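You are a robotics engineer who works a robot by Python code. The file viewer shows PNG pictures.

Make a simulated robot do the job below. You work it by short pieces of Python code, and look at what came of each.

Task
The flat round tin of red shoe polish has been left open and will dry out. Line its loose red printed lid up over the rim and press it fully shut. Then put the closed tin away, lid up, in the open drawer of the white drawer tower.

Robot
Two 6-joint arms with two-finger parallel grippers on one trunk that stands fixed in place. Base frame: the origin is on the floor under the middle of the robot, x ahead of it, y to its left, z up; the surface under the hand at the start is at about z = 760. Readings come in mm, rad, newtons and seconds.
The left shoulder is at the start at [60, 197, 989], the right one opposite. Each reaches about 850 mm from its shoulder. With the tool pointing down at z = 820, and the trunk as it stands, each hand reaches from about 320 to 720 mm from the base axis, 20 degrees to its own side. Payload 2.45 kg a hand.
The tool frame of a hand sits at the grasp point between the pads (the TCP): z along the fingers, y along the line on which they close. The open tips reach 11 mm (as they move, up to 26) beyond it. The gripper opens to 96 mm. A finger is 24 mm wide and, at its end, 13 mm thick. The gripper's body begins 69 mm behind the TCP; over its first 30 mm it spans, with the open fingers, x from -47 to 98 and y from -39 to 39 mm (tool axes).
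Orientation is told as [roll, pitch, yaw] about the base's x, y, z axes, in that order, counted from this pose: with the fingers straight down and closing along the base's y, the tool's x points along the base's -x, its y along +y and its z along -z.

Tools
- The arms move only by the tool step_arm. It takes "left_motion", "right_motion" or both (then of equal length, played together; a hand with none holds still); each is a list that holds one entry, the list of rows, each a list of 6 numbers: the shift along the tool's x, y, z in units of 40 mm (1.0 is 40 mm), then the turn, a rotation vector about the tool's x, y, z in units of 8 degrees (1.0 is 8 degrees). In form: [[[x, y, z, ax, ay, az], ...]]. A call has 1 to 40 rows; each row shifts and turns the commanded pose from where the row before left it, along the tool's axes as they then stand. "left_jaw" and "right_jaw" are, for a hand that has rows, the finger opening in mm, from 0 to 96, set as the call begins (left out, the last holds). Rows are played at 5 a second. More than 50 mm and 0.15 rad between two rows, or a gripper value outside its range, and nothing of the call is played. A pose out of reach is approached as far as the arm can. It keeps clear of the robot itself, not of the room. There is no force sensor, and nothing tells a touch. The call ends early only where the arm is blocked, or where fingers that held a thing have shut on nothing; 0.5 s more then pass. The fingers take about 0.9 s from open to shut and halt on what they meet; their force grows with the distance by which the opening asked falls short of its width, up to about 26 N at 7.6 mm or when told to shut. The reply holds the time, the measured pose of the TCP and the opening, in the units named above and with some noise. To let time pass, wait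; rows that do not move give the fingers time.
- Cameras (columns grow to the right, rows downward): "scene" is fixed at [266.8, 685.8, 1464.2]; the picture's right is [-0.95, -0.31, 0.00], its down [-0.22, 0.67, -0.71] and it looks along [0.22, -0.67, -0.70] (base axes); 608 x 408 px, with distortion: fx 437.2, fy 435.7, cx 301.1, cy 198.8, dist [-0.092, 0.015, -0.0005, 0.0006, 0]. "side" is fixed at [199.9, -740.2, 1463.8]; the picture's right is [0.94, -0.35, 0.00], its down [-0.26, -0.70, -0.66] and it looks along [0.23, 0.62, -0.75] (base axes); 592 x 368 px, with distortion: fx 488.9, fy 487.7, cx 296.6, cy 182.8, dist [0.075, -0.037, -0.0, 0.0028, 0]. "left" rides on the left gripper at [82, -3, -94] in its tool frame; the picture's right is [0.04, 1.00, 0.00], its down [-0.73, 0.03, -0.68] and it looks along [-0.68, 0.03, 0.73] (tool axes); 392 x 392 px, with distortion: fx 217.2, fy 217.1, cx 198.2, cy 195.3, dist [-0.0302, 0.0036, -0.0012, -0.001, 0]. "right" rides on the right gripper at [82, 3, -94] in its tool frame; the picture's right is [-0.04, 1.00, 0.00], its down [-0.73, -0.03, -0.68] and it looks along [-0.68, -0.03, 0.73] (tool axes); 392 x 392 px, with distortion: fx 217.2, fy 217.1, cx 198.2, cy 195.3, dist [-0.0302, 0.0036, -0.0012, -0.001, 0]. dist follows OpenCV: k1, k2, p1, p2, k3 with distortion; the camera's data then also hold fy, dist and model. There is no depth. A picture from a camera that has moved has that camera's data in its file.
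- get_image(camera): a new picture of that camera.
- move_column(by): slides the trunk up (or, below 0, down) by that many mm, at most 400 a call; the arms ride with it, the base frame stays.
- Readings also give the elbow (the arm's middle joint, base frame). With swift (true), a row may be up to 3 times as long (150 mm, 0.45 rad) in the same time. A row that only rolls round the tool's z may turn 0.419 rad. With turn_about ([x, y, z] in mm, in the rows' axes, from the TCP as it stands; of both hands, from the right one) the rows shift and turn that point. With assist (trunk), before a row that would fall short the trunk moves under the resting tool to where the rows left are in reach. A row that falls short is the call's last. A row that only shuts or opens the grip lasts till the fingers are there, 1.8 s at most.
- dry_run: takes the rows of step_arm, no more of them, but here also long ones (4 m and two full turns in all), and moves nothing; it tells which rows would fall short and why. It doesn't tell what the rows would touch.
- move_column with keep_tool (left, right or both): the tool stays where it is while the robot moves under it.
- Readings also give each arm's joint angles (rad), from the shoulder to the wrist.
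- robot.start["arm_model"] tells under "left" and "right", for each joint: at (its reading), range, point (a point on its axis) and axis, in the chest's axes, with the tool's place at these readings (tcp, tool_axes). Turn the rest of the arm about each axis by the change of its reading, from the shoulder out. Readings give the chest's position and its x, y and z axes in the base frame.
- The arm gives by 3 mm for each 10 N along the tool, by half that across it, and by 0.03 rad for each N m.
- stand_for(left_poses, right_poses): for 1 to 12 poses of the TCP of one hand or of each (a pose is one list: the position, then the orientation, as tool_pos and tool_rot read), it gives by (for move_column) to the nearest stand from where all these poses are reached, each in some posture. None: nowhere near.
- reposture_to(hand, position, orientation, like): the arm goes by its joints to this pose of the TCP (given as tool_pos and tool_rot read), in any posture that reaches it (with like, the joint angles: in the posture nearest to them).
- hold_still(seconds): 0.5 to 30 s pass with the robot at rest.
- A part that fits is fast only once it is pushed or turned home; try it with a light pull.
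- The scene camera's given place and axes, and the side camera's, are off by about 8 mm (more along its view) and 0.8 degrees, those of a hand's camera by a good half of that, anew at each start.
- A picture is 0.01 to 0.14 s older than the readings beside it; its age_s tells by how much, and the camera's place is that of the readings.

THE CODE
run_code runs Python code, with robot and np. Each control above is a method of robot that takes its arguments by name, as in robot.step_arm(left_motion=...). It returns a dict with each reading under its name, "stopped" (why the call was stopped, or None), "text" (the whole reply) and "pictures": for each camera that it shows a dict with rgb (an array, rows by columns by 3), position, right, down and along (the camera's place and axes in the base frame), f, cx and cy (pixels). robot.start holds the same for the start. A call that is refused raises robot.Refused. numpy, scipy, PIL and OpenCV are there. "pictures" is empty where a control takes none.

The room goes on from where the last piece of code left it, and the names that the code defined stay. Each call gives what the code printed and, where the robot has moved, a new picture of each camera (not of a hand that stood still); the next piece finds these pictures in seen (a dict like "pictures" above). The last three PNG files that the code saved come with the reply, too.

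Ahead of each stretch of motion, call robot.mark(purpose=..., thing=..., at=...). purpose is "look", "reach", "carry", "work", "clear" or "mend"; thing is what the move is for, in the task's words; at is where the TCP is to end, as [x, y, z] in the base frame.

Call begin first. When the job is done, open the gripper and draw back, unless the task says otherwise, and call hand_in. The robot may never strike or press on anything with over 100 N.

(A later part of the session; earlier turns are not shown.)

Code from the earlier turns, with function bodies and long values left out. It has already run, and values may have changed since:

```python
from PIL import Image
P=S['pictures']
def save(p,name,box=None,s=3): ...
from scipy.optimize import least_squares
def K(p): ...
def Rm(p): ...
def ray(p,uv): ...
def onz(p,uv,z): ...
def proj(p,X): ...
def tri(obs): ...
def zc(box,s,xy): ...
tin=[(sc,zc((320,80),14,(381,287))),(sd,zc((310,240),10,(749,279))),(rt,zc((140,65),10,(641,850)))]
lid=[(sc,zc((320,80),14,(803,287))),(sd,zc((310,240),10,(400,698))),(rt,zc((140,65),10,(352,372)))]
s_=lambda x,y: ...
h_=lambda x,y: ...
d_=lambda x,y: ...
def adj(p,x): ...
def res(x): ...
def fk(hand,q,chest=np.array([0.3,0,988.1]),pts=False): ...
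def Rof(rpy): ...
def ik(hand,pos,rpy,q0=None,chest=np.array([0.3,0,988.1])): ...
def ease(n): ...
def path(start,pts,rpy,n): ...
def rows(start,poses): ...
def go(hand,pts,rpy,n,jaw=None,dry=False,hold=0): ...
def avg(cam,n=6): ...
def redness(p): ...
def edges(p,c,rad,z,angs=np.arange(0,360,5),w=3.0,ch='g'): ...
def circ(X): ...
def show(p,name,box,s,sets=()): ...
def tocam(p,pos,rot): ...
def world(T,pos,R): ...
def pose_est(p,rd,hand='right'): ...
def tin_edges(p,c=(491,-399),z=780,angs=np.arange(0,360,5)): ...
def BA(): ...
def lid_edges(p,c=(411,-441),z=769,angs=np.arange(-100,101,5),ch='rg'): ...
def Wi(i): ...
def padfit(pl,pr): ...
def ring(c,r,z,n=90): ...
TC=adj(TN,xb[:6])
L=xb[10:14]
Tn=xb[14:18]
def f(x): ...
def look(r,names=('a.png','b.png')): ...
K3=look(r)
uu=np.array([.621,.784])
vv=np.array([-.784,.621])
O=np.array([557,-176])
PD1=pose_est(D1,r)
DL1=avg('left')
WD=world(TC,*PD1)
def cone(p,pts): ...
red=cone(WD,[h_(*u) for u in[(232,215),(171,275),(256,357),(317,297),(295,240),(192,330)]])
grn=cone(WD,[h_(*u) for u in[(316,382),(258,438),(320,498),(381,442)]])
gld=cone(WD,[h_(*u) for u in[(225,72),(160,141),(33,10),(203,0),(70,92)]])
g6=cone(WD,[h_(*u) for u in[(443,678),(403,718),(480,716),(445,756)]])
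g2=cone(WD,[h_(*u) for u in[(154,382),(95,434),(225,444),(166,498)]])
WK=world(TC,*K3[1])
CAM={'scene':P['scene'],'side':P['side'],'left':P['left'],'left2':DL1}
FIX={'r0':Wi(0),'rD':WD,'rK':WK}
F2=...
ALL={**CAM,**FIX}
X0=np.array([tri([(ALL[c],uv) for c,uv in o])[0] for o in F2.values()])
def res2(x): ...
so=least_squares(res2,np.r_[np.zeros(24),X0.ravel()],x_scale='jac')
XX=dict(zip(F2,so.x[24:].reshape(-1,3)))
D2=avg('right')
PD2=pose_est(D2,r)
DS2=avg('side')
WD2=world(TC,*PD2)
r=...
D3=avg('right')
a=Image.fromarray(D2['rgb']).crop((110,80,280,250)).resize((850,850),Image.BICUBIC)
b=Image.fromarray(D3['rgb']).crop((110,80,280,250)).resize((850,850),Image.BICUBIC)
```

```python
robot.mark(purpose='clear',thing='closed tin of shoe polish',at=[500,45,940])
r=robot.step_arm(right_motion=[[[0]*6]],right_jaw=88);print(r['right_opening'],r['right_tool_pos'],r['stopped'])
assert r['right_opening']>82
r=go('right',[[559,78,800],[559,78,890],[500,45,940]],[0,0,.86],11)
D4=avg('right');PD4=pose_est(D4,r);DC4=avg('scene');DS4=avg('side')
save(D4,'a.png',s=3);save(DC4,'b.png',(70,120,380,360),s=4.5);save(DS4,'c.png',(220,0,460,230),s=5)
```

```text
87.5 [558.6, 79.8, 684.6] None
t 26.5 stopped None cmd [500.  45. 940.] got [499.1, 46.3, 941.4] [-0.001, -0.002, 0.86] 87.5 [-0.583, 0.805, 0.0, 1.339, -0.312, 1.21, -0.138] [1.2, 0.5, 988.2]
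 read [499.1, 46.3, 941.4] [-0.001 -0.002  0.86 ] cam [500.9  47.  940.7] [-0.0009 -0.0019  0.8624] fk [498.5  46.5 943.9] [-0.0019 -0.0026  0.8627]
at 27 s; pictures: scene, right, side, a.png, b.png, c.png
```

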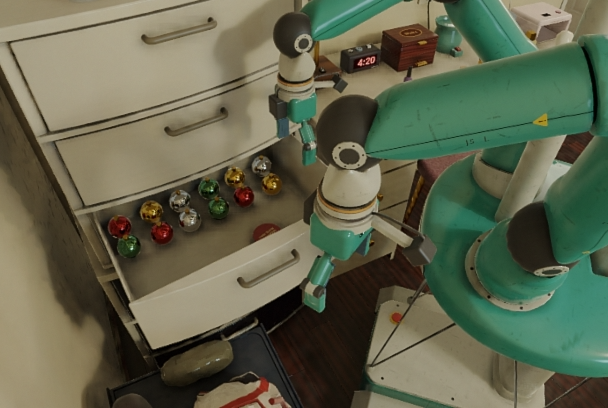

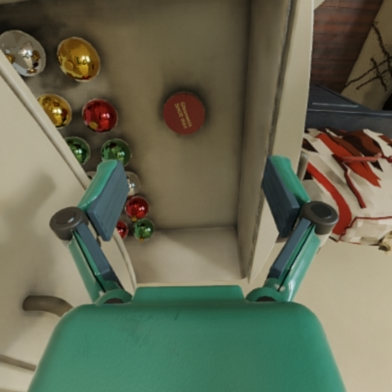

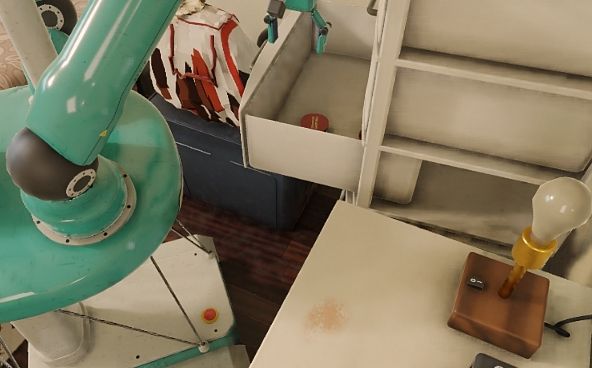

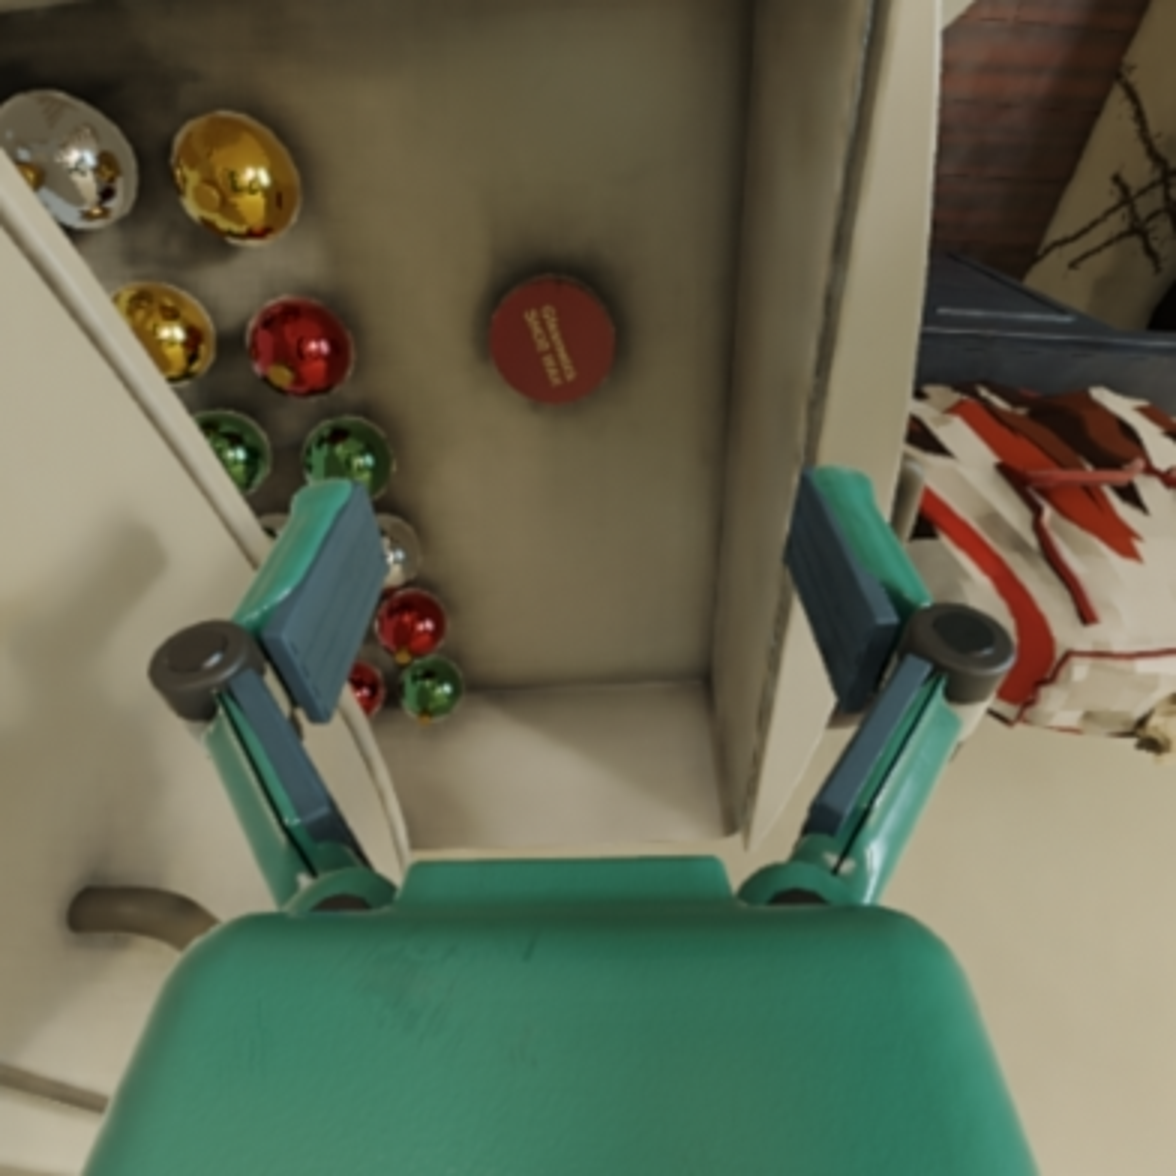

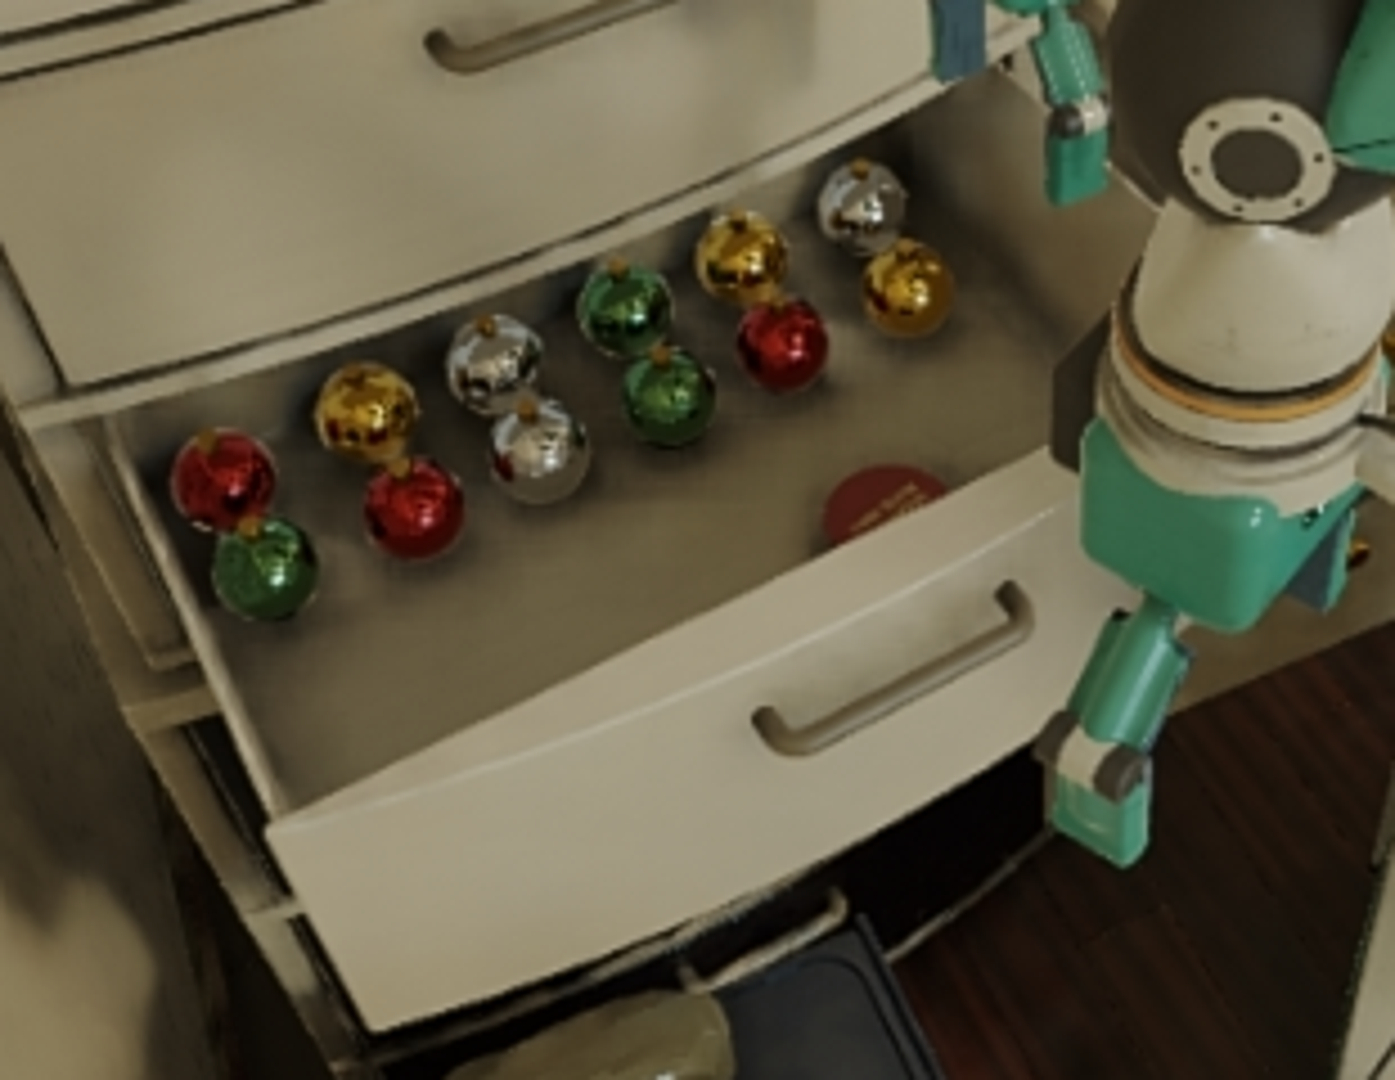

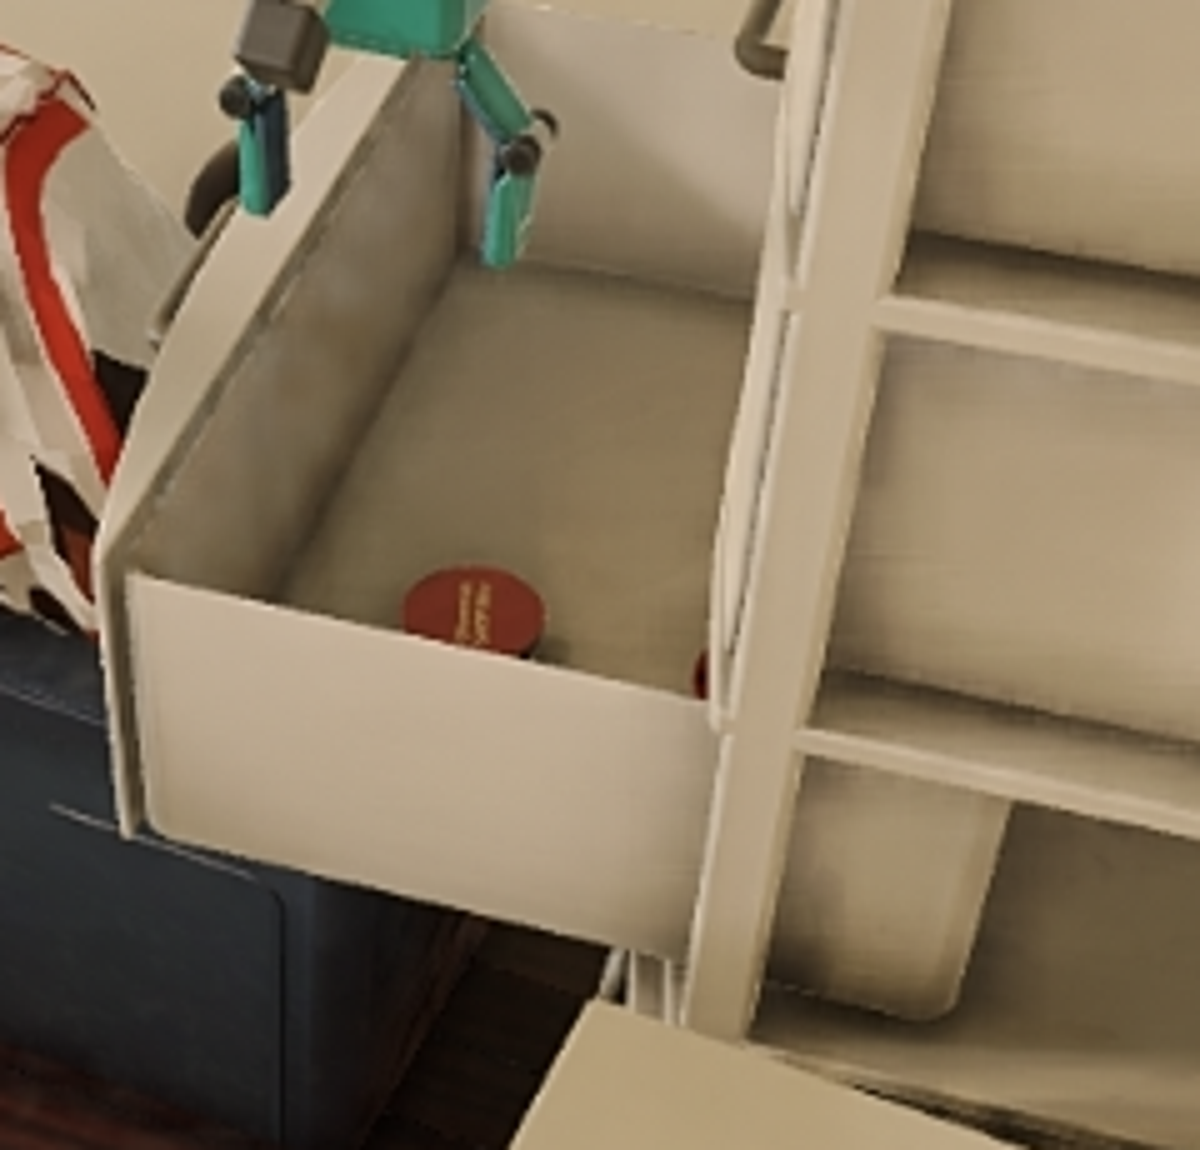

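Request:
hand_in()

```text
Handed in.
```

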